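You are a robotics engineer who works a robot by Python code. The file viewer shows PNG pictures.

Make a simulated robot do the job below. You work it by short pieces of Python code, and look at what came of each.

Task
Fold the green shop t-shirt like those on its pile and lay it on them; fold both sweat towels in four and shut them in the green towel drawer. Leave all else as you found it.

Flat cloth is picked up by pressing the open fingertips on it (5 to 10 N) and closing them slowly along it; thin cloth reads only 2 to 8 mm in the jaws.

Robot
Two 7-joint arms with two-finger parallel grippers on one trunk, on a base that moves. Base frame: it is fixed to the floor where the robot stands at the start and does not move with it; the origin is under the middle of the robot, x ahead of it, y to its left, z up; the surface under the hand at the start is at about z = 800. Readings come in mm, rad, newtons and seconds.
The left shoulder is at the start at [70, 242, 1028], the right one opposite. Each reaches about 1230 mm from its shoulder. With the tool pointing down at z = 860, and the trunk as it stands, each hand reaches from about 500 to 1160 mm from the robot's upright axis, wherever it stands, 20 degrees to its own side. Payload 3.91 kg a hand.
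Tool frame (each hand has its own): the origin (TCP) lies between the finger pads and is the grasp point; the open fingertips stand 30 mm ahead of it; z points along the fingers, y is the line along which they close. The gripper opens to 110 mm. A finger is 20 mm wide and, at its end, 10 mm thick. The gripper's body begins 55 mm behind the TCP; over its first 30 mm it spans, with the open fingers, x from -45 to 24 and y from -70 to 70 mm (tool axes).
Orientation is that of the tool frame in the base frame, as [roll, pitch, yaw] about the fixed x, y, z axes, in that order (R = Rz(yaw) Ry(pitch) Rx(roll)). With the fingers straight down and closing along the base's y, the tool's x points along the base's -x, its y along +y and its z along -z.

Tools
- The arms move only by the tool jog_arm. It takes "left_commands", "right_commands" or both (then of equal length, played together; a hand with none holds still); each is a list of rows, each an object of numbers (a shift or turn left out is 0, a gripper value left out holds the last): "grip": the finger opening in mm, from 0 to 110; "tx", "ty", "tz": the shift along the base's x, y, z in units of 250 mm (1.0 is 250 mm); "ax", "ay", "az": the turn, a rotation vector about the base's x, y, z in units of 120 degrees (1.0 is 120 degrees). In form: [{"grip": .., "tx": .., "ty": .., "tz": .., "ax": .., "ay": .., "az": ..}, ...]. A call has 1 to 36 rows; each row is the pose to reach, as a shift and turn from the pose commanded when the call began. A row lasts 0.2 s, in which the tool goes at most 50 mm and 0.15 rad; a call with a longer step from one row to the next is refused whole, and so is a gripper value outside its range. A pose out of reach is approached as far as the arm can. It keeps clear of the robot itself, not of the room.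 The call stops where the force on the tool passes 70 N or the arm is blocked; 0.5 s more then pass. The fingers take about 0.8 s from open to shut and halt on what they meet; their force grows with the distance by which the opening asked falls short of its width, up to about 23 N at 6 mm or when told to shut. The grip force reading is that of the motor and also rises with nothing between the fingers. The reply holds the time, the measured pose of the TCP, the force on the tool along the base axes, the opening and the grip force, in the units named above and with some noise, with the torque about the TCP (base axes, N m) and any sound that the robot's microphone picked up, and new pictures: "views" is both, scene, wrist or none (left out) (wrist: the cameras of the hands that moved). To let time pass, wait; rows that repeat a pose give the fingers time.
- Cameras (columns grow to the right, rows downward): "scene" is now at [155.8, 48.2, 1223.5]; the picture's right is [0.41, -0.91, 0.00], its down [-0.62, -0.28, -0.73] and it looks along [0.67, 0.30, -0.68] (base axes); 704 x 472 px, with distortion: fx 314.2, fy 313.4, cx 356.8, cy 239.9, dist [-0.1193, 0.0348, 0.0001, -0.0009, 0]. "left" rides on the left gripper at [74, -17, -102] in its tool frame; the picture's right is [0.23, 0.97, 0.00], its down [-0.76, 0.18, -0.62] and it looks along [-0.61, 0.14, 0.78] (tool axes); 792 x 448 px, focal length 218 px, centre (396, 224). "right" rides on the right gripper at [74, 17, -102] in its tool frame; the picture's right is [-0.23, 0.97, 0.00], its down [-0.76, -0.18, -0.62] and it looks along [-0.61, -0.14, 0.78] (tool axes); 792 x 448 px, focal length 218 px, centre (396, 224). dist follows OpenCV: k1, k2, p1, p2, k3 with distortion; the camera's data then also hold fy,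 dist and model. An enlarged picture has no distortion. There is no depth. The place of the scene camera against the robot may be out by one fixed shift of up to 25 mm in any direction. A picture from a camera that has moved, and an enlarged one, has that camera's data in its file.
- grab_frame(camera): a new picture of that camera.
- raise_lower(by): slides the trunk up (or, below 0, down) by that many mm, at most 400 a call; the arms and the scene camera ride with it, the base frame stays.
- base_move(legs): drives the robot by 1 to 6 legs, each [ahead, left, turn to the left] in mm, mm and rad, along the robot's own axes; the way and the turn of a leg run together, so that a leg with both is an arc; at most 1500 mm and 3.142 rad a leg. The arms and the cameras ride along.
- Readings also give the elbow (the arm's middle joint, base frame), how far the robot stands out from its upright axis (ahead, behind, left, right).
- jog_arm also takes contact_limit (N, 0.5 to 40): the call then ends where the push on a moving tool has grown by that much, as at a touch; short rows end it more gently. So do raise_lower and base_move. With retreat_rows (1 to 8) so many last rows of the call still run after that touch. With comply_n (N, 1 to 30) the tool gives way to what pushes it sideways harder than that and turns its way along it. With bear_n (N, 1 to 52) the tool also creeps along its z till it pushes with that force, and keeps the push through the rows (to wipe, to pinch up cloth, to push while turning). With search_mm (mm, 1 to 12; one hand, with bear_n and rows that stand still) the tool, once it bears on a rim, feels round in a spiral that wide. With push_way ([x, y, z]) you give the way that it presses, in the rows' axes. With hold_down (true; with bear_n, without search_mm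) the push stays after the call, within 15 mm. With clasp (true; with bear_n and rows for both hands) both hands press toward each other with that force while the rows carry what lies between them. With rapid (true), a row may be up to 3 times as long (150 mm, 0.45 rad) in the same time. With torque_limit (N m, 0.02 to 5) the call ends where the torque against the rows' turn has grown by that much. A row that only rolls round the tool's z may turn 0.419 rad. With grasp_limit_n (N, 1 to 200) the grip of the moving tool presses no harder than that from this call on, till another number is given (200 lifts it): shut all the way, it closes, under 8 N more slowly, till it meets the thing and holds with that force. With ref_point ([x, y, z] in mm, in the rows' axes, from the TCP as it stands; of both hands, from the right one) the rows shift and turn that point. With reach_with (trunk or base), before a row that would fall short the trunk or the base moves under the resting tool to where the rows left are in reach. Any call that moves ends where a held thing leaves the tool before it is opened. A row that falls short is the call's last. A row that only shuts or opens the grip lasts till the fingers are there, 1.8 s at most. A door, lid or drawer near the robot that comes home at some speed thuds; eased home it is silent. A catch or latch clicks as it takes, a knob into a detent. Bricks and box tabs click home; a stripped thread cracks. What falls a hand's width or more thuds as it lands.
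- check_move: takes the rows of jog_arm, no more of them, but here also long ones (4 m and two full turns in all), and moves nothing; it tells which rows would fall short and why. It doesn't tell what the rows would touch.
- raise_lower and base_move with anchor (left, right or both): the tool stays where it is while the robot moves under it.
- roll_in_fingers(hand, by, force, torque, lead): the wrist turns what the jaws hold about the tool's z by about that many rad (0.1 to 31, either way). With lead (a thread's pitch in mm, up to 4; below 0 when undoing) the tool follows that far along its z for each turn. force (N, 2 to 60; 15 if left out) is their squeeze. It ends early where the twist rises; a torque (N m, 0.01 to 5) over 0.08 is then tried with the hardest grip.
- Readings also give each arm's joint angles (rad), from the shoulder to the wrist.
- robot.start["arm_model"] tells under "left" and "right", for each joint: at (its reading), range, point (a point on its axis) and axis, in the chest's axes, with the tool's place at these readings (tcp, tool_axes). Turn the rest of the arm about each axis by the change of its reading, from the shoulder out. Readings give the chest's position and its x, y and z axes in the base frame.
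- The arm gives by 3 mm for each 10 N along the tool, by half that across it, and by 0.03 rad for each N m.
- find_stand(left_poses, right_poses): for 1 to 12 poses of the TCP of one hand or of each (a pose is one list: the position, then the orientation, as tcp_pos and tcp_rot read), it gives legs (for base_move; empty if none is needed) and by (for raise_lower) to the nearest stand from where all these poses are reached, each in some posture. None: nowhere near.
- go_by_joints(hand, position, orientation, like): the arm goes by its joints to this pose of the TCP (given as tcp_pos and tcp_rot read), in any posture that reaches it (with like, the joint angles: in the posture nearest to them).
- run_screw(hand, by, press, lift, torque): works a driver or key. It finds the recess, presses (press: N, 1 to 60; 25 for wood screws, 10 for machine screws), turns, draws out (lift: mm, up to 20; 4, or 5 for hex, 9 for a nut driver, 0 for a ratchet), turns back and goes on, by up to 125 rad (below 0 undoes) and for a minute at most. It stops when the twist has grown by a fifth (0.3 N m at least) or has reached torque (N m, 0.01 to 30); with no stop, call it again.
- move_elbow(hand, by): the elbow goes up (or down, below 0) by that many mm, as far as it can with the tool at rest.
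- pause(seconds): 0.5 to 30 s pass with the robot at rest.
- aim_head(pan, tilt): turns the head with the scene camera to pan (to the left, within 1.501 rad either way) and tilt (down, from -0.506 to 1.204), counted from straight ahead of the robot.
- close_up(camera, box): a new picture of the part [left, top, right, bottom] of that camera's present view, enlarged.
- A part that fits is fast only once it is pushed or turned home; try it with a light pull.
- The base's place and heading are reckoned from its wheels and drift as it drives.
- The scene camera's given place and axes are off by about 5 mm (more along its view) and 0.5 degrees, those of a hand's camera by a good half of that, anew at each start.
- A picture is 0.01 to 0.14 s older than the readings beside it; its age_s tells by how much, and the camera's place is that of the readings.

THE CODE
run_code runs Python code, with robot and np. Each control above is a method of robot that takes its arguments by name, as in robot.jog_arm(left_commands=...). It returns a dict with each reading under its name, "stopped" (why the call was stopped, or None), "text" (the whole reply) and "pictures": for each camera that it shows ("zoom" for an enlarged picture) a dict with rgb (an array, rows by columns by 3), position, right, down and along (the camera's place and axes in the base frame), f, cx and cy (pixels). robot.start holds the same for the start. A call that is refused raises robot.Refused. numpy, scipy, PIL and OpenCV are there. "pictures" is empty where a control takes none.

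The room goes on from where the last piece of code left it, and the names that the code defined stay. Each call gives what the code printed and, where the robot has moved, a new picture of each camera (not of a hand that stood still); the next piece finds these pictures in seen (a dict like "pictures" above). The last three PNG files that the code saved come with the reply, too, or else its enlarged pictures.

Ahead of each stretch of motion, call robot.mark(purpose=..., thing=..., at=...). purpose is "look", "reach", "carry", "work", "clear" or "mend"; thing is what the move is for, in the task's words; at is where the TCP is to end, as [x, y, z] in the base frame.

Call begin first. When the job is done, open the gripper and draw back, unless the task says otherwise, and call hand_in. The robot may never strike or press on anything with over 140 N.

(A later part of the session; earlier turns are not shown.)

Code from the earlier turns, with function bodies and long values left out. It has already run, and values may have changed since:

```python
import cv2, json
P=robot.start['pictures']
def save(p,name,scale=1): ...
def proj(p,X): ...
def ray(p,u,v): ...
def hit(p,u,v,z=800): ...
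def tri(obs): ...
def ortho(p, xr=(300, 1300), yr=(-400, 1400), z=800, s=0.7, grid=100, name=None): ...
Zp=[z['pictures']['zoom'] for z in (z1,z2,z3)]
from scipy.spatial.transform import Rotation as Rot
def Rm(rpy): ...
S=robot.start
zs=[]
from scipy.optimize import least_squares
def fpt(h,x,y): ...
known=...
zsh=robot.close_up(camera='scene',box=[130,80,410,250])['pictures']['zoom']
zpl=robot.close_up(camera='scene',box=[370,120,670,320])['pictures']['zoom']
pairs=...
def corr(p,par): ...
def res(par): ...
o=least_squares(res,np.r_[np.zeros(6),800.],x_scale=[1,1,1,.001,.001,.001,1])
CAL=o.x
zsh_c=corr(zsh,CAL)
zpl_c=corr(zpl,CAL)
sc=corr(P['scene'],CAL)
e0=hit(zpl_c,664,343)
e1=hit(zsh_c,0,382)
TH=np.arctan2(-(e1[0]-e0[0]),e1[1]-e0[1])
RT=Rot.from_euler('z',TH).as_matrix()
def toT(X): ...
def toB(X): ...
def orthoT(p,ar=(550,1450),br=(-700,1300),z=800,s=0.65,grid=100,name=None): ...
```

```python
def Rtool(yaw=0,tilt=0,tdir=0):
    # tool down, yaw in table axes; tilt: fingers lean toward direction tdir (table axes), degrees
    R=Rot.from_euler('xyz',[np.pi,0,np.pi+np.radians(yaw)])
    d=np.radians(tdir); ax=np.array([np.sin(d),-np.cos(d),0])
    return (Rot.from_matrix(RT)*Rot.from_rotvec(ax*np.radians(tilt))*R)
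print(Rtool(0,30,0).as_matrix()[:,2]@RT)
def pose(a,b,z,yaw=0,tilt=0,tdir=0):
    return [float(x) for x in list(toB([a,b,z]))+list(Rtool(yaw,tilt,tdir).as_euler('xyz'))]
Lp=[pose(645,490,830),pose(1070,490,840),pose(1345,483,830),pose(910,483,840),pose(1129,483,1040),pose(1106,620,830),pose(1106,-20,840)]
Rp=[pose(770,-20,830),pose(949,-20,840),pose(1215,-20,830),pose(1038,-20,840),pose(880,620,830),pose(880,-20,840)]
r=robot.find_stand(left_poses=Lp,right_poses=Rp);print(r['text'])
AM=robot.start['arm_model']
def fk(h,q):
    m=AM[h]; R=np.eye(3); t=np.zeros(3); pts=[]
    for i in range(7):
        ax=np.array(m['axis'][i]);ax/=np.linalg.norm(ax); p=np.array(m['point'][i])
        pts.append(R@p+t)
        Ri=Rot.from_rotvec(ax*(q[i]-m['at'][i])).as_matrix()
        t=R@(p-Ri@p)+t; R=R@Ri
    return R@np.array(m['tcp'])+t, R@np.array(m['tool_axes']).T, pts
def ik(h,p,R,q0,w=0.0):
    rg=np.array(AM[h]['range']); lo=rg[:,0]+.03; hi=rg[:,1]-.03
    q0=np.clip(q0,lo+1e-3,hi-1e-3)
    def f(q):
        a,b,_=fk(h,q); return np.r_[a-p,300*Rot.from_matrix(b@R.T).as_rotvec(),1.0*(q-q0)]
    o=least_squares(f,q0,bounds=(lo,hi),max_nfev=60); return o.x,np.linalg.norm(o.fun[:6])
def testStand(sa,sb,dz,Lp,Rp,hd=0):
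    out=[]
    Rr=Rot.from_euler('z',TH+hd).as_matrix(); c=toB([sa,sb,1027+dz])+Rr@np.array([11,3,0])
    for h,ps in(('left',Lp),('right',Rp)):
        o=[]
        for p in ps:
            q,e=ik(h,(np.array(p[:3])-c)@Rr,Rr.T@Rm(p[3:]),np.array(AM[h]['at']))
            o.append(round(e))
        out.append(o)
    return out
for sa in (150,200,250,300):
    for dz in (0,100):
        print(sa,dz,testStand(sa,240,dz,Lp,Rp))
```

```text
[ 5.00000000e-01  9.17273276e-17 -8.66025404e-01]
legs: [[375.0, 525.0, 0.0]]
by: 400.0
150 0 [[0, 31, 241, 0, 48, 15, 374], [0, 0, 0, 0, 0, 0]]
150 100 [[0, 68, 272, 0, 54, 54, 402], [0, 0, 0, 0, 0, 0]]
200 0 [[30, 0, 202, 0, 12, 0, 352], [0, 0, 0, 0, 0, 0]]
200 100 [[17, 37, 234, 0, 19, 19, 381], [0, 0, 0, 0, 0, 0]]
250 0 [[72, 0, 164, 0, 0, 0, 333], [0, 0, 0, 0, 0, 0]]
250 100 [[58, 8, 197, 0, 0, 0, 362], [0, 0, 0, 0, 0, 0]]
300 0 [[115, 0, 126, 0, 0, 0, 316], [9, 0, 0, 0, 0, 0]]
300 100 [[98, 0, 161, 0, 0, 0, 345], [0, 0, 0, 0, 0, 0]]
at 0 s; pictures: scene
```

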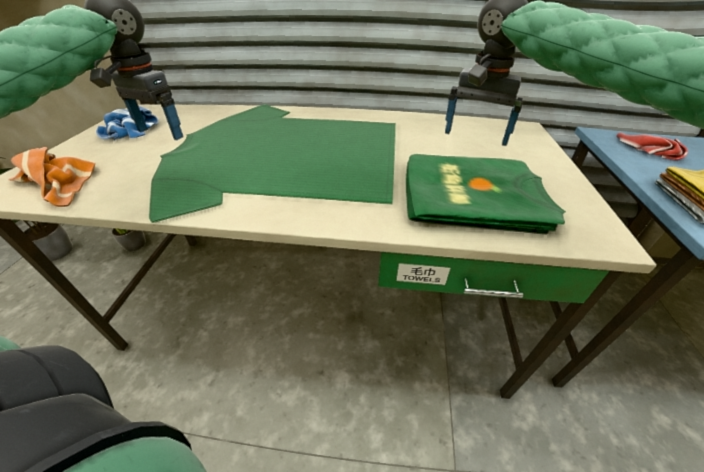

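```python
def rotv(ax,a):
    K=np.array([[0,-ax[2],ax[1]],[ax[2],0,-ax[0]],[-ax[1],ax[0],0]]); return np.eye(3)+np.sin(a)*K+(1-np.cos(a))*K@K
MD={h:dict(ax=[np.array(a)/np.linalg.norm(a) for a in AM[h]['axis']],pt=np.array(AM[h]['point']),at=np.array(AM[h]['at']),tcp=np.array(AM[h]['tcp']),ta=np.array(AM[h]['tool_axes']).T,rg=np.array(AM[h]['range'])) for h in('left','right')}
def fk(h,q):
    m=MD[h]; R=np.eye(3); t=np.zeros(3); pts=[];axs=[]
    for i in range(7):
        p=m['pt'][i]; pts.append(R@p+t); axs.append(R@m['ax'][i])
        Ri=rotv(m['ax'][i],q[i]-m['at'][i]); t=R@(p-Ri@p)+t; R=R@Ri
    return R@m['tcp']+t, R@m['ta'], np.array(pts),np.array(axs)
def ik(h,p,R,q0,it=60):
    m=MD[h]; lo=m['rg'][:,0]+.04; hi=m['rg'][:,1]-.04; q=np.clip(q0,lo,hi)
    for k in range(it):
        a,b,pts,axs=fk(h,q); e=np.r_[p-a,300*cv2.Rodrigues(R@b.T)[0].ravel()]
        if np.linalg.norm(e)<.5: break
        J=np.r_[np.cross(axs,a-pts).T,300*axs.T]
        free=np.ones(7,bool)
        for _ in range(3):
            Jf=J*free; dq=Jf.T@np.linalg.solve(Jf@Jf.T+400*np.eye(6),e)
            bad=((q<=lo+1e-6)&(dq<0))|((q>=hi-1e-6)&(dq>0))
            if not (bad&free).any(): break
            free&=~bad
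        s=np.abs(dq).max(); dq*=min(1,.3/max(s,1e-9)); q=np.clip(q+dq,lo,hi)
    return q,np.linalg.norm(e)
qR=MD['right']['at']; qL=MD['left']['at']
mir=np.array([1,1,-1,1,-1,1,-1])
print(fk('left',qR*mir)[:2],fk('right',qR)[:2])
seeds={'left':[qL,qR*mir,np.array([1,.8,1.2,1.4,-1,-1.5,0])],'right':[qR,qL*mir,np.array([1,.8,-1.2,1.4,1,-1.5,0])]}
def testStand(sa,sb,dz,Lp,Rp,hd=0,verbose=False):
    out=[]
    Rr=Rot.from_euler('z',TH+hd).as_matrix(); c=toB([sa,sb,1027+dz])+Rr@np.array([11,3,0])
    for h,ps in(('left',Lp),('right',Rp)):
        o=[]
        for p in ps:
            rs=[ik(h,(np.array(p[:3])-c)@Rr,Rr.T@Rm(p[3:]),s) for s in seeds[h]]
            if verbose: print(h,toT(p[:3]),[(q.round(2).tolist(),round(e)) for q,e in rs])
            o.append(round(min(e for q,e in rs)))
        out.append(o)
    return out
for sa in (150,200,250,300):
    for dz in (0,100,200):
        print(sa,dz,testStand(sa,240,dz,Lp,Rp))
testStand(250,240,100,Lp,Rp,verbose=True)
```

```text
(array([476.93824765, 928.14852414, -82.7943039 ]), array([[-0.7862563 , -0.61624751,  0.04653677],
       [-0.61771309,  0.78155146, -0.08738828],
       [ 0.01750161, -0.09751704, -0.99506531]])) (array([816.7,  44.5, -29.5]), array([[-9.999e-01,  3.000e-04,  1.580e-02],
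       [ 4.000e-04,  1.000e+00,  7.400e-03],
       [-1.580e-02,  7.400e-03, -9.998e-01]]))
150 0 [[0, 23, 72, 0, 44, 0, 0], [0, 0, 0, 0, 0, 0]]
150 100 [[0, 18, 84, 0, 38, 0, 0], [0, 0, 0, 0, 0, 0]]
150 200 [[0, 0, 97, 43, 0, 0, 0], [0, 0, 0, 0, 0, 0]]
200 0 [[34, 4, 33, 0, 17, 0, 0], [0, 0, 0, 0, 0, 0]]
200 100 [[21, 43, 38, 0, 24, 0, 0], [0, 0, 0, 0, 0, 0]]
200 200 [[0, 0, 52, 23, 23, 0, 0], [0, 0, 0, 0, 0, 0]]
250 0 [[76, 0, 0, 0, 0, 0, 0], [0, 0, 0, 0, 0, 0]]
250 100 [[62, 14, 0, 0, 0, 0, 0], [0, 0, 0, 0, 0, 0]]
250 200 [[25, 21, 1, 5, 13, 0, 0], [0, 0, 0, 0, 0, 0]]
300 0 [[119, 0, 0, 0, 0, 0, 0], [13, 0, 0, 0, 0, 0]]
300 100 [[102, 0, 0, 0, 0, 0, 0], [1, 0, 0, 0, 0, 0]]
300 200 [[62, 39, 0, 0, 0, 0, 0], [0, 0, 0, 0, 0, 0]]
left [645. 490. 830.] [([-1.03, 2.23, 0.58, 2.47, 1.48, -1.0, 1.39], 62), ([2.15, -0.36, 2.53, 2.47, -1.55, -0.89, -1.81], 120), ([2.15, -0.36, 2.53, 2.47, -1.55, -0.89, -1.81], 120)]
left [1070.  490.  840.] [([-1.11, 2.53, 0.69, 1.7, 1.94, -0.94, 0.8], 14), ([2.01, -0.36, 2.53, 1.54, -2.11, -1.01, -0.78], 69), ([0.67, -0.36, 0.39, 1.66, -0.63, -1.97, -0.48], 67)]
left [1345.  483.  830.] [([-1.11, 2.53, 0.69, 1.44, 2.06, -0.8, 0.54], 203), ([1.58, -0.19, 2.13, 0.48, -2.08, -1.34, -0.22], 0), ([1.29, -0.16, 0.76, 0.48, -0.77, -1.64, -0.17], 0)]
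left [910. 483. 840.] [([-1.11, 2.34, 0.77, 2.07, 1.66, -1.03, 1.11], 0), ([2.13, -0.36, 2.53, 1.97, -1.87, -0.97, -1.22], 120), ([0.32, -0.36, 0.21, 2.1, -0.55, -1.97, -0.48], 115)]
left [1129.  483. 1040.] [([-1.11, 2.5, 1.03, 1.5, 1.97, -1.37, 0.71], 0), ([1.06, -0.36, 0.51, 1.43, -0.82, -1.97, -0.53], 113), ([1.06, -0.36, 0.51, 1.43, -0.82, -1.97, -0.53], 113)]
left [1106.  620.  830.] [([-1.11, 2.49, 0.56, 1.53, 2.07, -0.94, 0.51], 0), ([1.93, -0.36, 2.37, 1.53, -2.02, -0.97, -0.88], 0), ([0.92, -0.36, 0.78, 1.52, -0.89, -1.97, -0.77], 5)]
left [1106.  -20.  840.] [([-1.11, 2.53, 1.02, 2.04, 1.63, -0.7, 1.41], 369), ([1.49, -0.36, 2.53, 0.07, -2.6, -1.62, 0.35], 210), ([0.97, -0.28, -0.68, 1.06, 0.45, -1.97, 0.8], 0)]
right [770. -20. 830.] [([1.45, 1.13, -1.7, 2.37, 1.36, -1.45, 1.25], 0), ([0.55, 0.94, -0.67, 2.37, 1.18, -1.94, 1.1], 0), ([0.83, 1.07, -1.01, 2.37, 1.27, -1.74, 1.18], 0)]
right [949. -20. 840.] [([1.48, 0.96, -1.66, 1.98, 1.46, -1.45, 1.03], 0), ([0.82, 0.81, -0.81, 1.98, 1.17, -1.91, 0.91], 0), ([0.96, 0.88, -1.0, 1.98, 1.25, -1.79, 0.95], 0)]
right [1215.  -20.  830.] [([1.47, 0.59, -1.62, 1.21, 1.53, -1.45, 0.62], 0), ([0.98, 0.38, -0.61, 1.21, 0.75, -1.93, 0.4], 0), ([1.16, 0.53, -1.04, 1.21, 1.13, -1.73, 0.55], 0)]
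right [1038.  -20.  840.] [([1.48, 0.85, -1.64, 1.76, 1.49, -1.45, 0.91], 0), ([0.86, 0.68, -0.76, 1.76, 1.07, -1.94, 0.76], 0), ([1.02, 0.77, -1.01, 1.76, 1.22, -1.79, 0.83], 0)]
right [880. 620. 830.] [([1.49, -0.17, -1.7, 1.4, 1.52, -1.45, 1.58], 0), ([0.96, -0.25, -1.13, 1.4, 0.83, -1.97, 1.36], 0), ([1.03, -0.22, -1.21, 1.4, 0.94, -1.9, 1.42], 0)]
right [880. -20. 840.] [([1.47, 1.03, -1.67, 2.14, 1.43, -1.45, 1.12], 0), ([0.75, 0.87, -0.78, 2.14, 1.2, -1.91, 1.0], 0), ([0.91, 0.95, -0.99, 2.14, 1.27, -1.78, 1.05], 0)]
at 0 s; pictures: none, as the robot has not moved
```

```python
print(fk('left',qR)[:2])
seeds={'left':[qL,qR],'right':[qR,qL]}
for sa in (150,200,250,300):
    for dz in (0,100,200,300):
        print(sa,dz,testStand(sa,240,dz,Lp,Rp))
testStand(250,240,200,Lp,Rp,verbose=True)
```

```text
(array([816.83066745, -53.46243512, -30.01857805]), array([[-9.99910845e-01, -5.75486652e-04,  1.59214526e-02],
       [-5.03877253e-04,  1.00004529e+00,  1.59743913e-03],
       [-1.58990126e-02,  1.52935731e-03, -9.99850647e-01]]))
150 0 [[0, 0, 73, 0, 0, 0, 0], [0, 0, 0, 0, 0, 0]]
150 100 [[0, 0, 79, 0, 0, 0, 0], [0, 0, 0, 0, 0, 0]]
150 200 [[0, 0, 93, 0, 0, 0, 0], [0, 0, 0, 0, 0, 0]]
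150 300 [[0, 0, 114, 0, 0, 0, 16], [0, 0, 0, 0, 0, 0]]
200 0 [[34, 0, 28, 0, 0, 0, 0], [0, 0, 0, 0, 0, 0]]
200 100 [[21, 0, 33, 0, 0, 0, 0], [0, 0, 0, 0, 0, 0]]
200 200 [[0, 0, 45, 0, 0, 0, 0], [0, 0, 0, 0, 0, 0]]
200 300 [[0, 0, 71, 0, 0, 0, 0], [0, 0, 0, 0, 0, 0]]
250 0 [[76, 0, 0, 0, 0, 0, 0], [0, 0, 0, 0, 0, 0]]
250 100 [[62, 0, 0, 0, 0, 0, 0], [0, 0, 0, 0, 0, 0]]
250 200 [[25, 0, 1, 0, 0, 0, 0], [0, 0, 0, 0, 0, 0]]
250 300 [[0, 0, 30, 0, 0, 0, 0], [0, 0, 0, 0, 0, 0]]
300 0 [[119, 0, 0, 0, 0, 0, 0], [13, 0, 0, 0, 0, 0]]
300 100 [[102, 0, 0, 0, 0, 0, 0], [1, 0, 0, 0, 0, 0]]
300 200 [[61, 0, 0, 0, 0, 0, 0], [0, 0, 0, 0, 0, 0]]
300 300 [[1, 0, 0, 0, 0, 0, 0], [0, 0, 0, 0, 0, 0]]
left [645. 490. 830.] [([-1.11, 2.48, 0.34, 2.47, 1.04, -0.72, 1.79], 25), ([1.16, 1.16, -1.75, 2.47, 1.07, -1.37, 1.38], 25)]
left [1070.  490.  840.] [([-1.11, 2.53, 0.55, 1.77, 1.9, -0.72, 0.82], 69), ([1.38, 0.78, -1.68, 1.61, 1.43, -1.34, 0.86], 0)]
left [1345.  483.  830.] [([-1.11, 2.53, 0.59, 1.51, 2.05, -0.65, 0.56], 248), ([1.36, 0.07, -1.59, 0.14, 1.58, -1.37, 0.07], 1)]
left [910. 483. 840.] [([-1.11, 2.53, 0.51, 2.02, 1.65, -0.72, 1.16], 5), ([1.37, 0.95, -1.73, 2.01, 1.33, -1.33, 1.11], 0)]
left [1129.  483. 1040.] [([-1.11, 2.53, 0.85, 1.55, 1.99, -1.15, 0.71], 13), ([1.57, 0.73, -1.58, 1.52, 1.58, -1.56, 0.79], 0)]
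left [1106.  620.  830.] [([-1.11, 2.53, 0.4, 1.59, 2.1, -0.69, 0.51], 49), ([1.36, 0.87, -1.67, 1.47, 1.47, -1.31, 0.62], 0)]
left [1106.  -20.  840.] [([-1.11, 2.53, 0.92, 2.06, 1.57, -0.61, 1.42], 408), ([1.39, -0.09, -1.7, 0.99, 1.49, -1.38, 1.09], 0)]
right [770. -20. 830.] [([1.33, 1.1, -1.8, 2.3, 1.19, -1.33, 1.26], 0), ([-1.11, 2.39, 0.47, 2.3, 1.29, -0.79, 1.47], 0)]
right [949. -20. 840.] [([1.38, 0.93, -1.72, 1.92, 1.36, -1.33, 1.03], 0), ([-1.11, 2.53, 0.51, 1.94, 1.73, -0.73, 1.04], 9)]
right [1215.  -20.  830.] [([1.37, 0.56, -1.65, 1.14, 1.5, -1.35, 0.59], 0), ([-1.11, 2.53, 0.56, 1.6, 2.01, -0.69, 0.64], 154)]
right [1038.  -20.  840.] [([1.38, 0.83, -1.69, 1.7, 1.41, -1.34, 0.9], 0), ([-1.11, 2.53, 0.53, 1.8, 1.86, -0.73, 0.86], 48)]
right [880. 620. 830.] [([1.38, -0.19, -1.77, 1.34, 1.43, -1.37, 1.56], 0), ([-1.11, 2.53, 0.98, 2.31, 1.44, -0.61, 1.73], 456)]
right [880. -20. 840.] [([1.37, 1.0, -1.74, 2.08, 1.3, -1.33, 1.12], 0), ([-1.11, 2.47, 0.52, 2.08, 1.56, -0.76, 1.21], 0)]
at 0 s; pictures: none, as the robot has not moved
```

```python
robot.mark(purpose='look',thing='table, sweat towels and floor',at=S['left_tcp_pos'])
r=robot.aim_head(pan=-0.6,tilt=0.6); save(r['pictures']['scene'],'a0.png',1.5); print(r['pictures']['scene']['position']); A0=r['pictures']['scene']
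r=robot.aim_head(pan=1.1,tilt=0.75); save(r['pictures']['scene'],'a1.png',1.5); print(r['pictures']['scene']['position']); A1=r['pictures']['scene']
print(r['text'])
```

```text
[ 152.7  -57.9 1238.9]
[ 107.4   97.9 1222.2]
time_s: 3.8
left_tcp_pos: [567.6, 694.5, 981.4]
left_tcp_rot: [3.142, -0.002, -3.14]
left_contact_force: [0.1, 0.0, -0.1]
left_moment: [0.0, 0.01, 0.01]
left_width: 110.1
left_gripper_force: 0.1
left_joint angles: [-0.862, 1.536, 1.176, 1.868, 1.635, -1.871, 0.279]
left_elbow: [91.0, 784.0, 1027.0]
right_tcp_pos: [833.2, 53.1, 982.8]
right_tcp_rot: [-3.14, -0.002, 3.142]
right_contact_force: [-0.4, -0.1, -0.4]
right_moment: [0.01, -0.05, 0.0]
right_width: 110.1
right_gripper_force: 0.1
right_joint angles: [1.73, 0.337, -1.511, 1.468, 1.703, -1.693, 1.145]
right_elbow: [586.0, -387.0, 1113.0]
trunk travel left (down, up): [-473.0, 467.0]
robot x, y, heading: [-2.9, 1.9, 0.002]
stands out: [890.0, 270.0, 860.0, 460.0]
chest position: [8.6, 4.6, 1027.2]
chest axes: [[1.0, -0.0002, -0.0084], [0.0002, 1.0, -0.0045], [0.0084, 0.0045, 1.0]]
head pan, tilt: [1.098, 0.75]
at 4 s; pictures: scene, a0.png, a1.png
```

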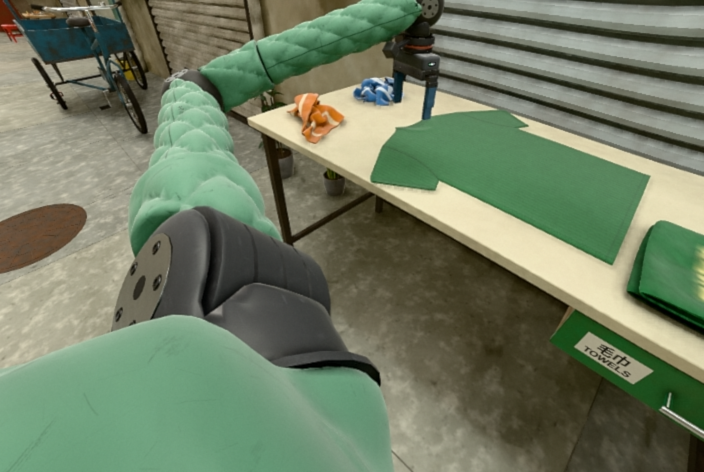

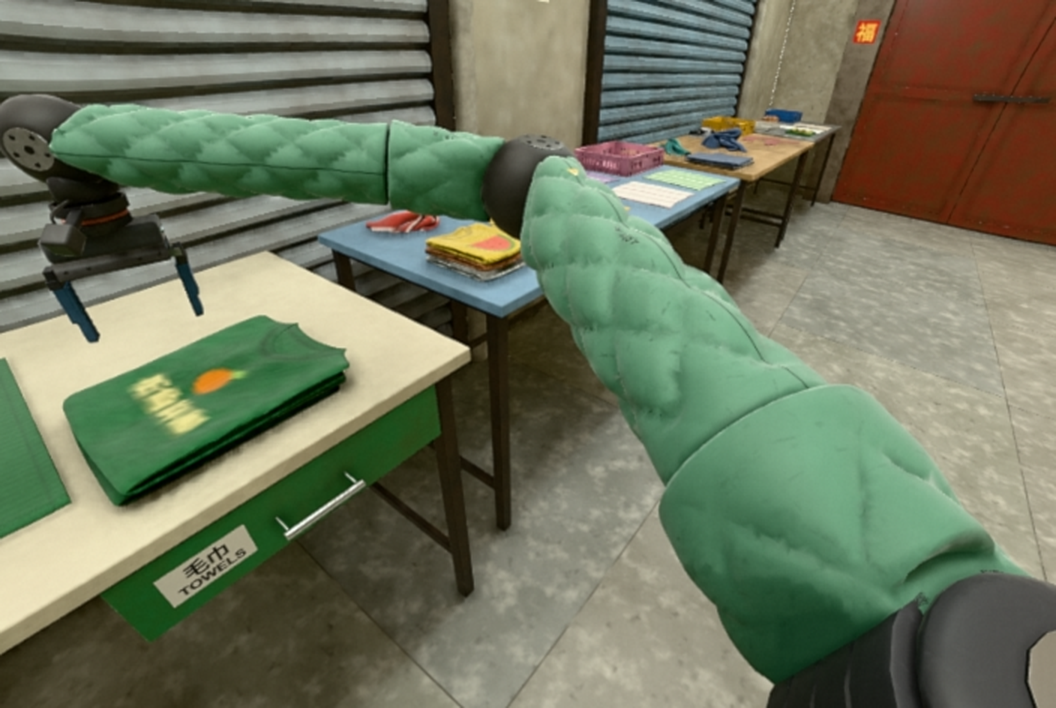

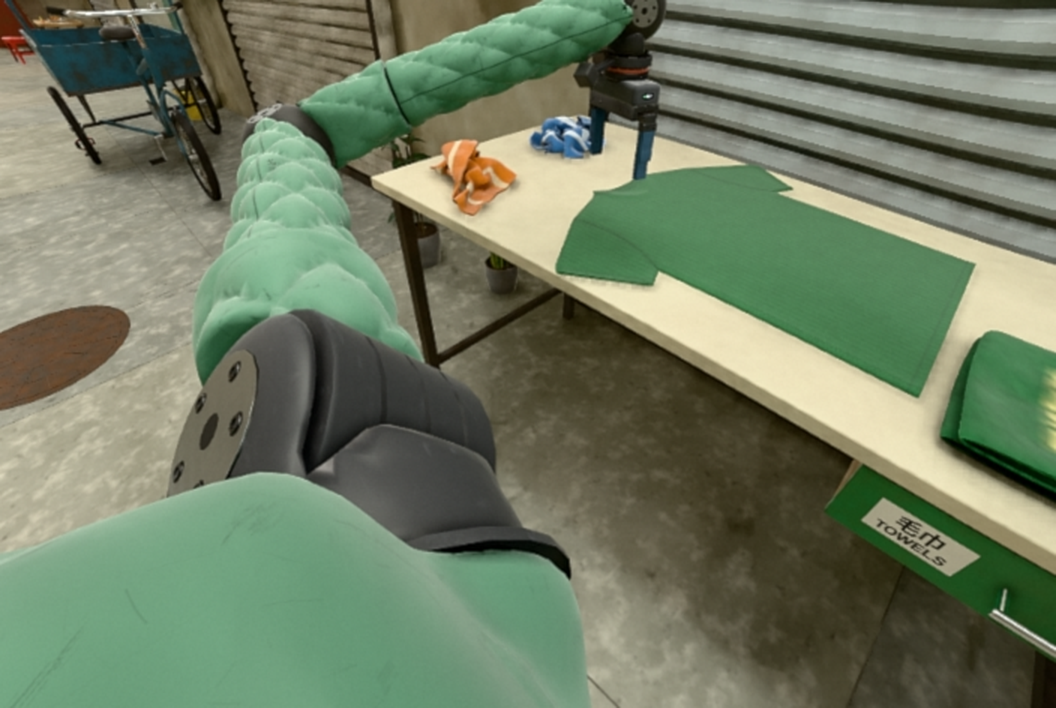

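```python
def camR(p): return np.stack([p['right'],p['down'],p['along']],1)
C0=camR(P['scene'])
obs=[(A1,919,394,(752.3,-39.8,802)),(A1,975,263,(1232.5,-39.3,802)),(A1,556,273,(624,495,802)),(A1,656,284,(706.5,356.3,802)),(A0,471,349,(619.7,-592.8,800)),(A0,70,502,(752.3,-39.8,802)),(A0,270,252,(1365,-590,800))]
for mode in range(4):
    print('mode',mode)
    for p,u,v,X in obs:
        M=camR(p)@C0.T
        par=np.r_[M@CAL[:3] if mode&1 else CAL[:3], M@CAL[3:6] if mode&2 else CAL[3:6]]
        print(toT(hit(corr(p,par),u/1.5-.17,v/1.5-.17,X[2]))-np.array(X))
```

```text
mode 0
[ 2.2 -0.3  0. ]
[-11.2   1.9   0. ]
[-12.4 -10.4   0. ]
[-2.6 -5.9  0. ]
[10.7 -7.4  0. ]
[19.5  2.1  0. ]
[ 17.9 -12.3   0. ]
mode 1
[14.7  0.4  0. ]
[1.3 2.6 0. ]
[ 0.1 -9.7  0. ]
[ 9.9 -5.1  0. ]
[-4.   7.9  0. ]
[ 4.5 16.2  0. ]
[1.6 3.1 0. ]
mode 2
[ 9.7 -0.7  0. ]
[6.8 1.1 0. ]
[-6.8 -7.2  0. ]
[ 4.2 -3.2  0. ]
[1.  0.6 0. ]
[12.1  3.2  0. ]
[-13.4  -0.4   0. ]
mode 3
[22.2 -0.1  0. ]
[19.3  1.8  0. ]
[ 5.6 -6.6  0. ]
[16.7 -2.6  0. ]
[-13.6  16.    0. ]
[-2.9 17.3  0. ]
[-29.5  14.9   0. ]
at 4 s; pictures: none, as the robot has not moved
```

```python
ST={}
def upd(r):
    ST.update({k:v for k,v in r.items() if k not in('pictures','text')}); return r
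upd(r)
def drive(a,b,hd=0,**kw):
    x,y,h=ST['robot x, y, heading']; t=toB([a,b,0])[:2]-np.array([x,y]); th=TH+hd-h
    d=np.array([[np.cos(h),np.sin(h)],[-np.sin(h),np.cos(h)]])@t
    if abs(th)>1e-4:
        V=np.array([[np.sin(th),-(1-np.cos(th))],[1-np.cos(th),np.sin(th)]])/th; d=np.linalg.solve(V,d)
    return upd(robot.base_move(legs=[[float(d[0]),float(d[1]),float(th)]],**kw))
def show(r=None):
    if r is not None and r.get('stopped'): print('STOPPED',r['stopped'])
    for h in('left','right'):
        print(h,'T',toT(ST[h+'_tcp_pos']),'F',toT(ST[h+'_contact_force']),'w',ST[h+'_width'],'gf',ST[h+'_gripper_force'],'q',np.round(ST[h+'_joint angles'],2).tolist(),'elb',toT(ST[h+'_elbow']))
    x,y,hh=ST['robot x, y, heading']; print('robot',toT([x,y,0])[:2],round(hh-TH,3),'chest z',ST['chest position'][2],'t',ST['time_s'])
robot.mark(purpose='reach',thing='green shop t-shirt',at=[float(x) for x in toB([758,955,1182])])
r=upd(robot.raise_lower(by=220))
r=drive(190,260); show(r)
r=upd(robot.aim_head(pan=0,tilt=0.8)); show(r); print(r['pictures']['scene']['position'])
```

```text
left T [ 769.9  939.1 1200.9] F [ 0.3 -0.2  0.2] w 110.1 gf 0.1 q [-0.82, 1.53, 1.13, 1.87, 1.64, -1.87, 0.28] elb [ 293.2 1036.  1245.1]
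right T [1025.2  293.4 1202.3] F [-1.2 -0.1  0.1] w 110.1 gf 0.0 q [1.73, 0.34, -1.51, 1.48, 1.7, -1.69, 1.15] elb [ 769.7 -144.6 1333. ]
robot [189.3 250. ] -0.014 chest z 1247.6 t 10.1
left T [ 769.7  938.5 1200.9] F [-0.2 -0.2  0.2] w 110.1 gf 0.1 q [-0.82, 1.53, 1.13, 1.87, 1.63, -1.87, 0.28] elb [ 292.9 1035.  1245. ]
right T [1025.   292.6 1202.7] F [-0.  -0.1 -0.2] w 110.1 gf 0.1 q [1.73, 0.34, -1.51, 1.48, 1.7, -1.69, 1.15] elb [ 769.7 -144.6 1333. ]
robot [189.3 249.9] -0.014 chest z 1247.6 t 11.8
[ 258.1  352.4 1437.7]
at 12 s; pictures: scene, right, left
```

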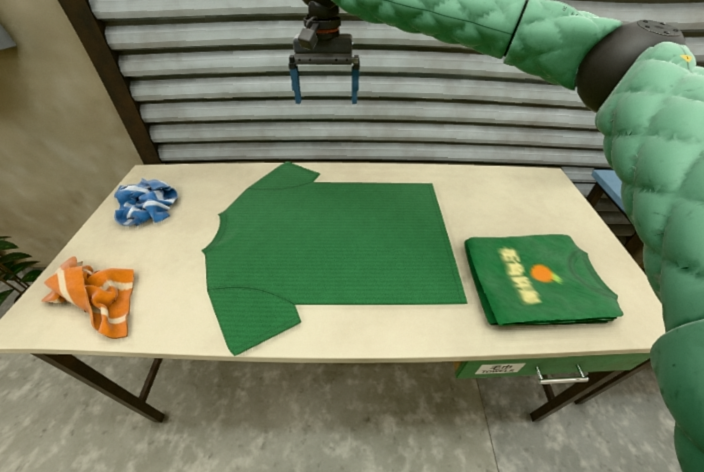

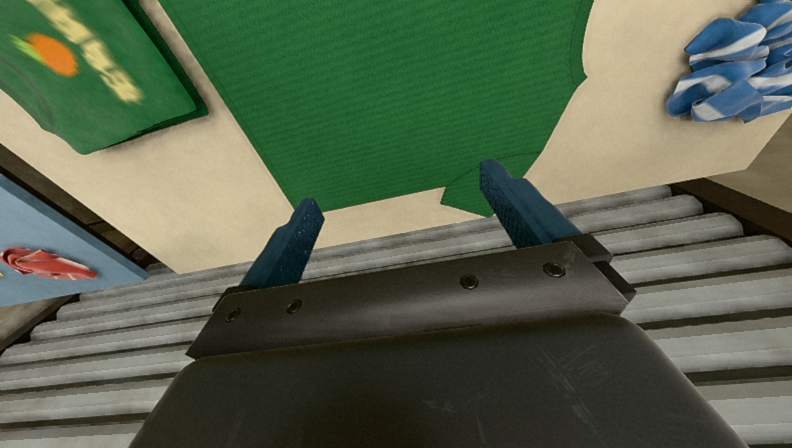

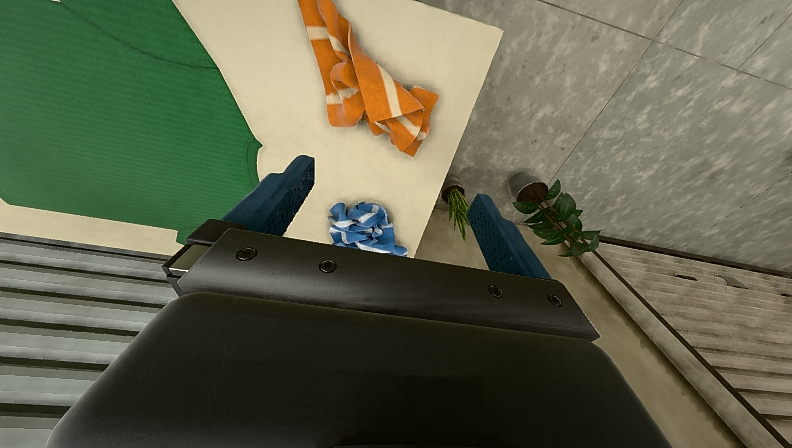

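```python
B=dict(seen); STB=dict(ST)
def zoom(cam,box,name=None,scale=1):
    z=robot.close_up(camera=cam,box=box)['pictures']['zoom']
    if name: save(z,name,scale)
    return z
zb1=zoom('scene',[180,150,490,365],'z0.png',1.5)
zb2=zoom('scene',[275,50,375,115],'z1.png',1.5)
zb3=zoom('left',[280,0,520,270],'z2.png',1.5)
```

```text
at 12 s; pictures: z0.png, z1.png, z2.png
```

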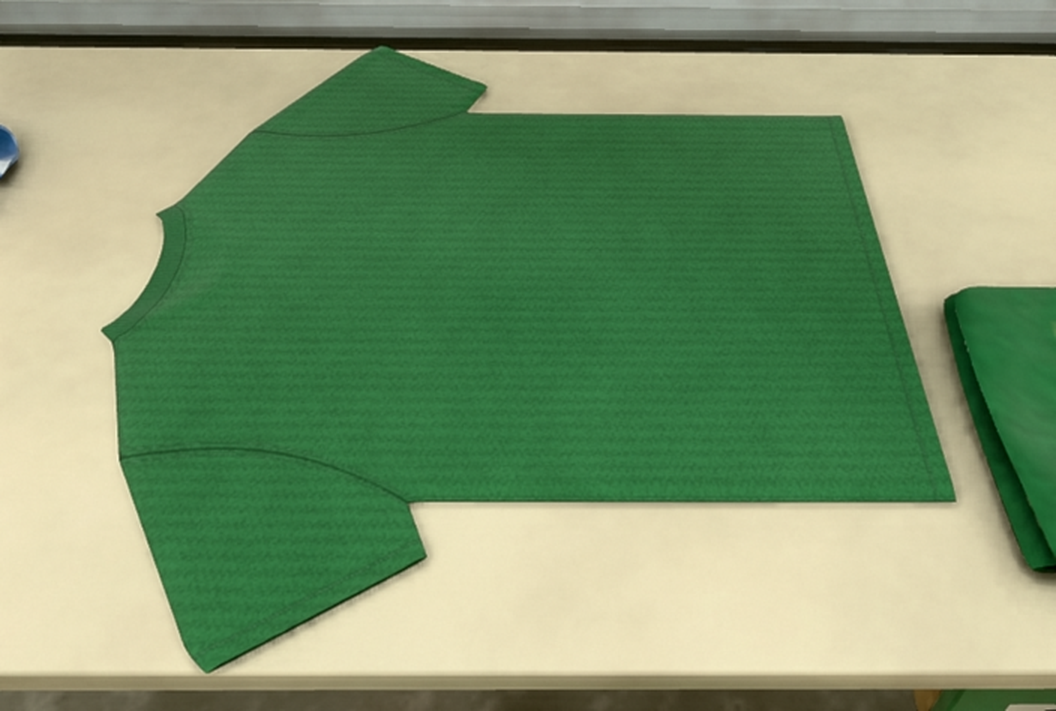

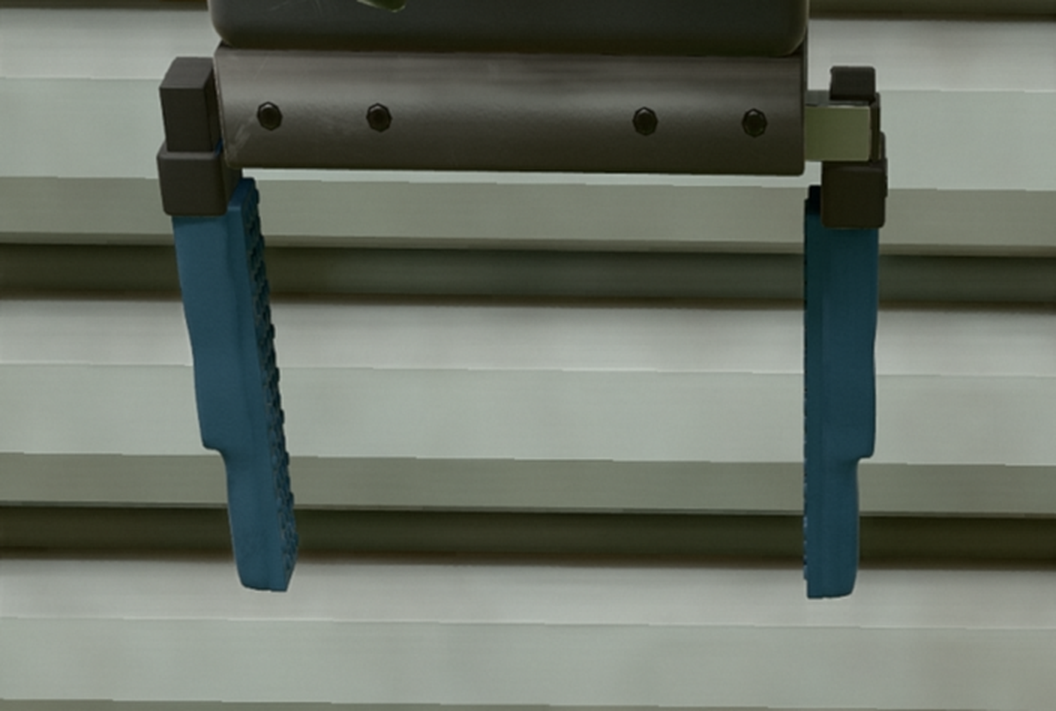

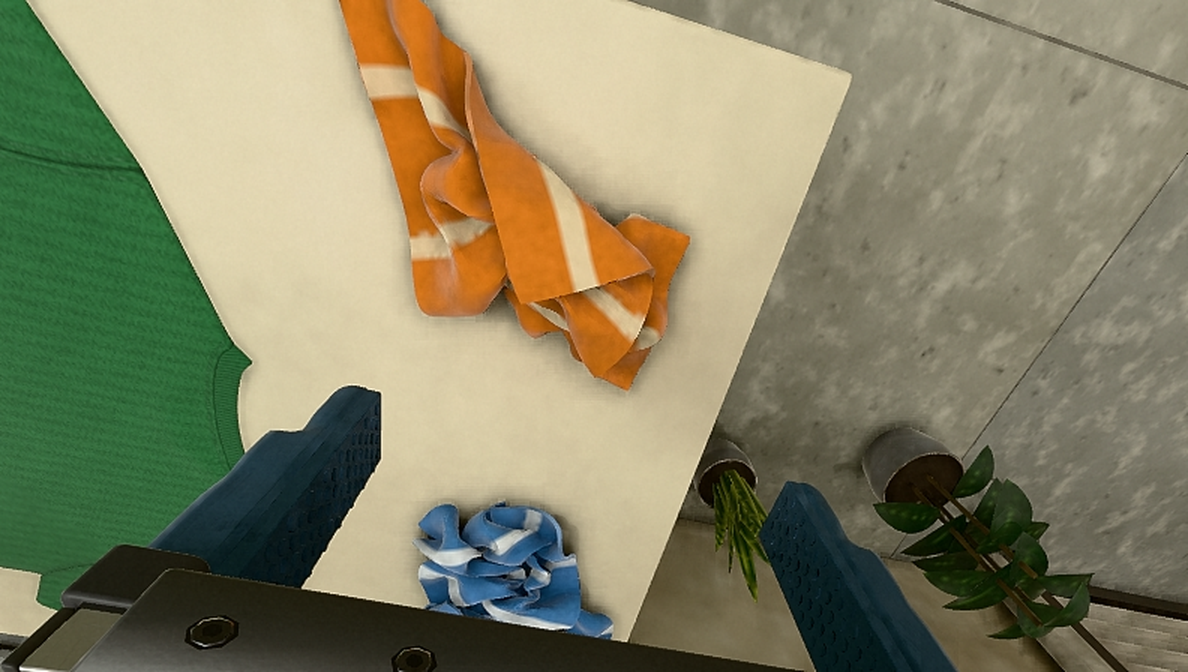

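```python
def fptS(St,h,x,y): return np.array(St[h+'_tcp_pos'])+Rm(St[h+'_tcp_rot'])@np.array([x,y,30])
hB=STB['robot x, y, heading'][2]
def s15(u,v): return (u/1.5-.17,v/1.5-.17)
KN=[('scene',z,0.,X)+s15(u,v) for z,X,u,v in known]
KN+=[('scene',zb2,hB,fptS(STB,'right',*xy))+s15(*uv) for xy,uv in [((10,55),(285,591)),((10,65),(240,586)),((10,-55),(807,598)),((10,-65),(854,596))]]
OB={}
def add(n,cam,p,hd,u,v,stand): OB.setdefault(n,[]).append((cam,p,hd,u,v,stand))
for n,(u,v) in dict(hemN=(659,343),hemF=(668,149),pitN=(255,315),pitF=(397,134),slN1=(254,341),slN2=(70,383),shN=(71,279),neckN=(92,220),neckF=(159,169),slF1=(416,121)).items(): add(n,'scene',zsh,0,u,v,0)
for n,(u,v) in dict(hemN=(956,501),hemF=(843,116),pitN=(409,501),pitF=(467,112),slN1=(426,555),slN2=(207,670),shN=(120,459),neckN=(101,330),neckF=(156,214),shF=(253,131),slF2=(383,46),slF1=(486,87)).items(): add(n,'scene',zb1,hB,*s15(u,v),1)
for n,(u,v) in dict(hemN=(10,162),pitN=(308,136),slN1=(277,95),shN=(486,152)).items(): add(n,'left',P['left'],0,u,v,0)
add('corR','scene',zpl,0,664,343,0);add('corR','right',P['right'],0,78,160,0);add('corR','scene',A0,0,*s15(471,349),0)
add('hemN','scene',A0,0,*s15(70,502),0)
for n,(u,v) in dict(hemN=(919,394),hemF=(975,263),slN2=(556,273),slN1=(656,284),corL=(372,177)).items(): add(n,'scene',A1,0,*s15(u,v),0)
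for n,(u,v) in dict(shN=(142,169),neckN=(252,362),corL=(852,74)).items(): add(n,'left',zb3,hB,*s15(u,v),1)
for n,(u,v) in dict(pitF=(445,187),slF1=(440,203),neckF=(587,78),shF=(542,151)).items(): add(n,'right',B['right'],hB,u,v,1)
names=list(OB)
def cal(p,cam,hd,par):
    q=dict(p); C=camR(p); k={'scene':3,'left':9,'right':15}[cam]
    q['position']=p['position']+C@par[k:k+3]
    if cam=='scene': q['position']=q['position']+rotv(np.array([0,0,1.]),hd)@par[:3]
    C2=C@Rot.from_rotvec(par[k+3:k+6]).as_matrix()
    q['right'],q['down'],q['along']=C2.T
    return q
def res(x):
    par=x[:21]; dr=x[21:24]; pts=x[24:].reshape(-1,3); r=[]
    for cam,z,hd,X,u,v in KN: r+=list((proj(cal(z,cam,hd,par),X)-np.array([u,v]))/z['f']*700/1.0)
    for n,X in zip(names,pts):
        for cam,p,hd,u,v,st in OB[n]:
            Y=X if st==0 else rotv(np.array([0,0,1.]),dr[2])@X+np.r_[dr[:2],0]
            r+=list((proj(cal(p,cam,hd,par),Y)-np.array([u,v]))/(1.0 if p['f']>400 else .8))
        r.append((X[2]-(800 if n.startswith('cor') else 802))/(1.5 if not n.startswith('neck') else 3))
    sig=np.r_[[15]*3,4,4,6,[.007]*3,[2.5]*3,[.005]*3,[2.5]*3,[.005]*3]
    r+=list(par/sig)+list(dr/np.array([15,15,.02]))
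    return np.array(r)
x0=np.r_[np.zeros(24),np.concatenate([hit(OB[n][0][1],OB[n][0][3],OB[n][0][4]) for n in names])]
o=least_squares(res,x0,x_scale='jac',loss='soft_l1'); PAR=o.x[:21]; dr=o.x[21:24]
np.set_printoptions(suppress=True,linewidth=200)
print(PAR.round(4),dr.round(4)); print(res(o.x).round(1))
PT={n:toT(rotv(np.array([0,0,1.]),dr[2])@X+np.r_[dr[:2],0]) for n,X in zip(names,o.x[24:].reshape(-1,3))}
for n in PT: print(n,PT[n])
```

```text
[ -2.8712 -12.3901   9.8487   2.3634   5.5337   1.3299   0.0055   0.008   -0.0062   0.076   -0.5375   0.2698  -0.0023  -0.0043  -0.0009   0.2539  -0.4295   0.4571  -0.0025  -0.003    0.0079] [-0.903  -0.8085 -0.0049]
[-0.8 -0.8 -0.5  0.5  1.7 -0.7 -0.1  0.1  1.2 -0.6 -0.6  0.   1.7 -0.5  0.9 -0.3 -0.3 -1.3  0.4 -0.2  0.6  1.2  0.2  0.8 -0.2  1.8 -1.4  0.7 -1.4  1.3 -0.3 -1.3 -0.3 -1.3  0.  -0.9  1.8  0.1 -0.7
  2.6  0.5  0.1 -0.5 -1.3  0.5  0.9  0.8  0.1  0.7 -1.2 -0.5  0.4  0.1 -0.4 -0.4 -0.1 -0.8  0.4  0.3  0.3 -0.2 -0.4  0.1 -0.8  0.6  0.7  0.3  0.2 -2.3  1.   0.6  1.3 -0.  -1.3  0.7  0.4 -0.9  0.2
 -0.5  0.7  0.1  0.   0.3 -0.1 -0.8  0.8 -0.4 -0.3 -0.4  0.6  0.2  0.1 -0.  -0.2 -0.8 -0.1  0.4 -0.2 -0.2 -0.  -0.6  0.2  0.6  0.3  0.2  1.   0.3  0.6 -0.6  0.6 -0.5  0.5  0.4  0.   0.   0.   0.2
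 -0.5 -0.1 -0.4 -0.3 -0.3 -1.2 -0.7 -0.4 -0.1  0.  -0.2 -0.2 -0.8  0.7  0.6  1.4  0.2  0.8  1.1 -0.9  0.  -0.2  0.1 -0.5 -0.9 -0.2  0.1 -0.2  0.2 -0.5 -0.6  1.6 -0.1 -0.1 -0.2]
hemN [752.2 -42.7 802.7]
hemF [1243.9  -47.4  802.1]
pitN [754.2 371.5 801.5]
pitF [1251.7  365.5  801.4]
slN1 [707.8 352.4 802.9]
slN2 [625.5 489.1 802.2]
shN [794.3 598.6 801.4]
neckN [929.2 657.6 801.3]
neckF [1083.8  656.3  800.3]
slF1 [1298.3  347.7  802.9]
shF [1214.   592.7  802.5]
slF2 [1385.6  476.8  802. ]
corR [ 615.2 -596.8  798.2]
corL [ 630.4 1096.6  799.8]
at 12 s; pictures: none, as the robot has not moved
```

```python
from scipy.spatial.transform import Slerp
def C(cam,p): return cal(p,cam,ST['robot x, y, heading'][2],PAR)
def hitT(p,u,v,z=802): return toT(hit(p,u,v,z))
def cur(h): return (np.array(ST[h+'_tcp_pos'])@RT, Rot.from_euler('xyz',ST[h+'_tcp_rot']), GR[h])
GR={'left':110.,'right':110.}
def W(a,b,z,yaw=0,tilt=0,tdir=0,g=None,tip=False):
    R=Rtool(yaw,tilt,tdir); p=np.array([a,b,z],float)
    if tip: p=p-30*(R.as_matrix()[:,2]@RT)
    return (p,R,g)
def rows_of(h,seq):
    p0,R0,g0=cur(h); out=[]
    for p,R,g in seq:
        d=toB(p-p0)/250; rv=(R*R0.inv()).as_rotvec()/np.radians(120)
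        row=dict(tx=float(d[0]),ty=float(d[1]),tz=float(d[2]),ax=float(rv[0]),ay=float(rv[1]),az=float(rv[2]))
        if g is not None: row['grip']=float(np.clip(g,0,110))
        out.append(row)
    return out
def dense(h,wps,smooth=True,m=40):
    w=[cur(h)]; 
    for p,R,g in wps: w.append((p,R,w[-1][2] if g is None else g))
    t=np.linspace(0,len(w)-1,m*(len(w)-1)+1); k=np.arange(len(w))
    Pp=np.array([x[0] for x in w])
    if smooth and len(w)>2:
        from scipy.interpolate import PchipInterpolator
        pos=PchipInterpolator(k,Pp)(t)
    else: pos=np.stack([np.interp(t,k,Pp[:,i]) for i in range(3)],1)
    Rs=Slerp(k,Rot.concatenate([x[1] for x in w]))(t); g=np.interp(t,k,[x[2] for x in w])
    return pos,Rs,g
def plan(L=None,R=None,v=40,wv=0.13,smooth=True,nmin=2,ease=True):
    D={h:dense(h,w,smooth) for h,w in(('left',L),('right',R)) if w}
    c=0
    for pos,Rs,g in D.values():
        c=np.maximum(c,np.maximum(np.linalg.norm(np.diff(pos,axis=0),axis=1)/v,(Rs[1:]*Rs[:-1].inv()).magnitude()/wv))
    s=np.r_[0,np.cumsum(c+1e-4)]; n=max(nmin,int(np.ceil(s[-1]))+(2 if ease else 0))
    wts=np.ones(n)
    if ease and n>=4: wts[[0,-1]]=.35; wts[[1,-2]]=.75
    u=np.cumsum(wts)/wts.sum()*s[-1]; idx=np.interp(u,s,np.arange(len(s)))
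    out={}
    for h,(pos,Rs,g) in D.items():
        k=np.arange(len(pos)); sl=Slerp(k,Rs); idx=np.clip(idx,0,k[-1])
        out[h]=[(np.array([np.interp(i,k,pos[:,j]) for j in range(3)]),sl(i),float(np.interp(i,k,g))) for i in idx]
    return out
def check(seqs):
    kw={h+'_commands':rows_of(h,s) for h,s in seqs.items()}
    r=robot.check_move(**kw); print(r['text']); return r
def run(seqs,**kw):
    n=len(next(iter(seqs.values())))
    for i in range(0,n,36):
        k={h+'_commands':rows_of(h,s[i:i+36]) for h,s in seqs.items()}
        r=upd(robot.jog_arm(**k,**kw))
        for h,s in seqs.items():
            gs=[x[2] for x in s[:i+36] if x[2] is not None]
            if gs: GR[h]=gs[-1]
        if r.get('stopped'): print('STOPPED:',r['stopped']); break
    ex=[l for l in r['text'].split('\n') if not l.startswith(('time_s','left_','right_','trunk','robot x','stands','chest','head'))]
    if ex: print(ex)
    return r
def go(L=None,R=None,v=40,wv=.13,smooth=True,nmin=2,**kw): return run(plan(L,R,v,wv,smooth,nmin),**kw)
def mark(purpose,thing,p): robot.mark(purpose=purpose,thing=thing,at=[round(float(x),1) for x in toB(p[0] if isinstance(p,tuple) else p)])
def myik(h,w,q0=None):
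    Rc=np.array(ST['chest axes']).T; c=np.array(ST['chest position'])
    return ik(h,(toB(w[0])-c)@Rc,Rc.T@w[1].as_matrix(),np.array(ST[h+'_joint angles']) if q0 is None else q0)
orthoT(C('scene',B['scene']),z=834,ar=(620,1020),br=(-480,0),s=2,grid=50,name='o0.png')
wl=W(690,490,1000)
q,e=myik('left',wl,qR); print(q,e); print(myik('left',W(668,478,830),q))
mark('reach','green shop t-shirt, near sleeve',wl)
r=upd(robot.go_by_joints(hand='left',position=[float(x) for x in toB(wl[0])],orientation=[float(x) for x in wl[1].as_euler('xyz')],like=[float(x) for x in q])); show(r)
mark('reach','green shop t-shirt, near sleeve and hem',W(670,478,880))
r=go(L=[W(670,478,880,g=50)],R=[W(767,-6,880,g=50)]); show(r)
```

```text
[ 1.50745785  1.13371995 -1.65191671  2.44361019  1.44717142 -1.50263794  1.33161071] 0.1549915193231305
(array([ 1.27467167,  1.06561283, -1.81873426,  2.36960679,  1.09630423, -1.3331358 ,  1.39638006]), np.float64(0.010450785351712032))
left T [689.9 490.  999.8] F [-0.1  0.   0.2] w 110.1 gf 0.1 q [1.46, 1.14, -1.59, 2.46, 1.44, -1.53, 1.35] elb [ 531.8  964.5 1220. ]
right T [1024.9  292.6 1202.7] F [-0.4  0.5  0. ] w 110.1 gf 0.1 q [1.73, 0.34, -1.51, 1.48, 1.7, -1.69, 1.15] elb [ 770.  -143.6 1334. ]
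robot [189.3 249.9] -0.014 chest z 1247.9 t 21.7
["left joints allow a turn about the tool's z of: [4.538, -1.571]", "right joints allow a turn about the tool's z of: [1.745, -4.189]"]
left T [669.9 478.5 880.1] F [0.  0.1 0.1] w 49.0 gf 0.0 q [1.29, 1.1, -1.72, 2.43, 1.18, -1.41, 1.38] elb [ 537.3  955.4 1167. ]
right T [765.6  -6.3 881.6] F [-0.4 -0.2  0. ] w 51.2 gf 0.0 q [1.38, 1.05, -1.73, 2.22, 1.29, -1.37, 1.2] elb [ 544.6 -446.1 1185. ]
robot [189.3 249.9] -0.014 chest z 1247.6 t 26.2
at 26 s; pictures: scene, right, left, o0.png
```

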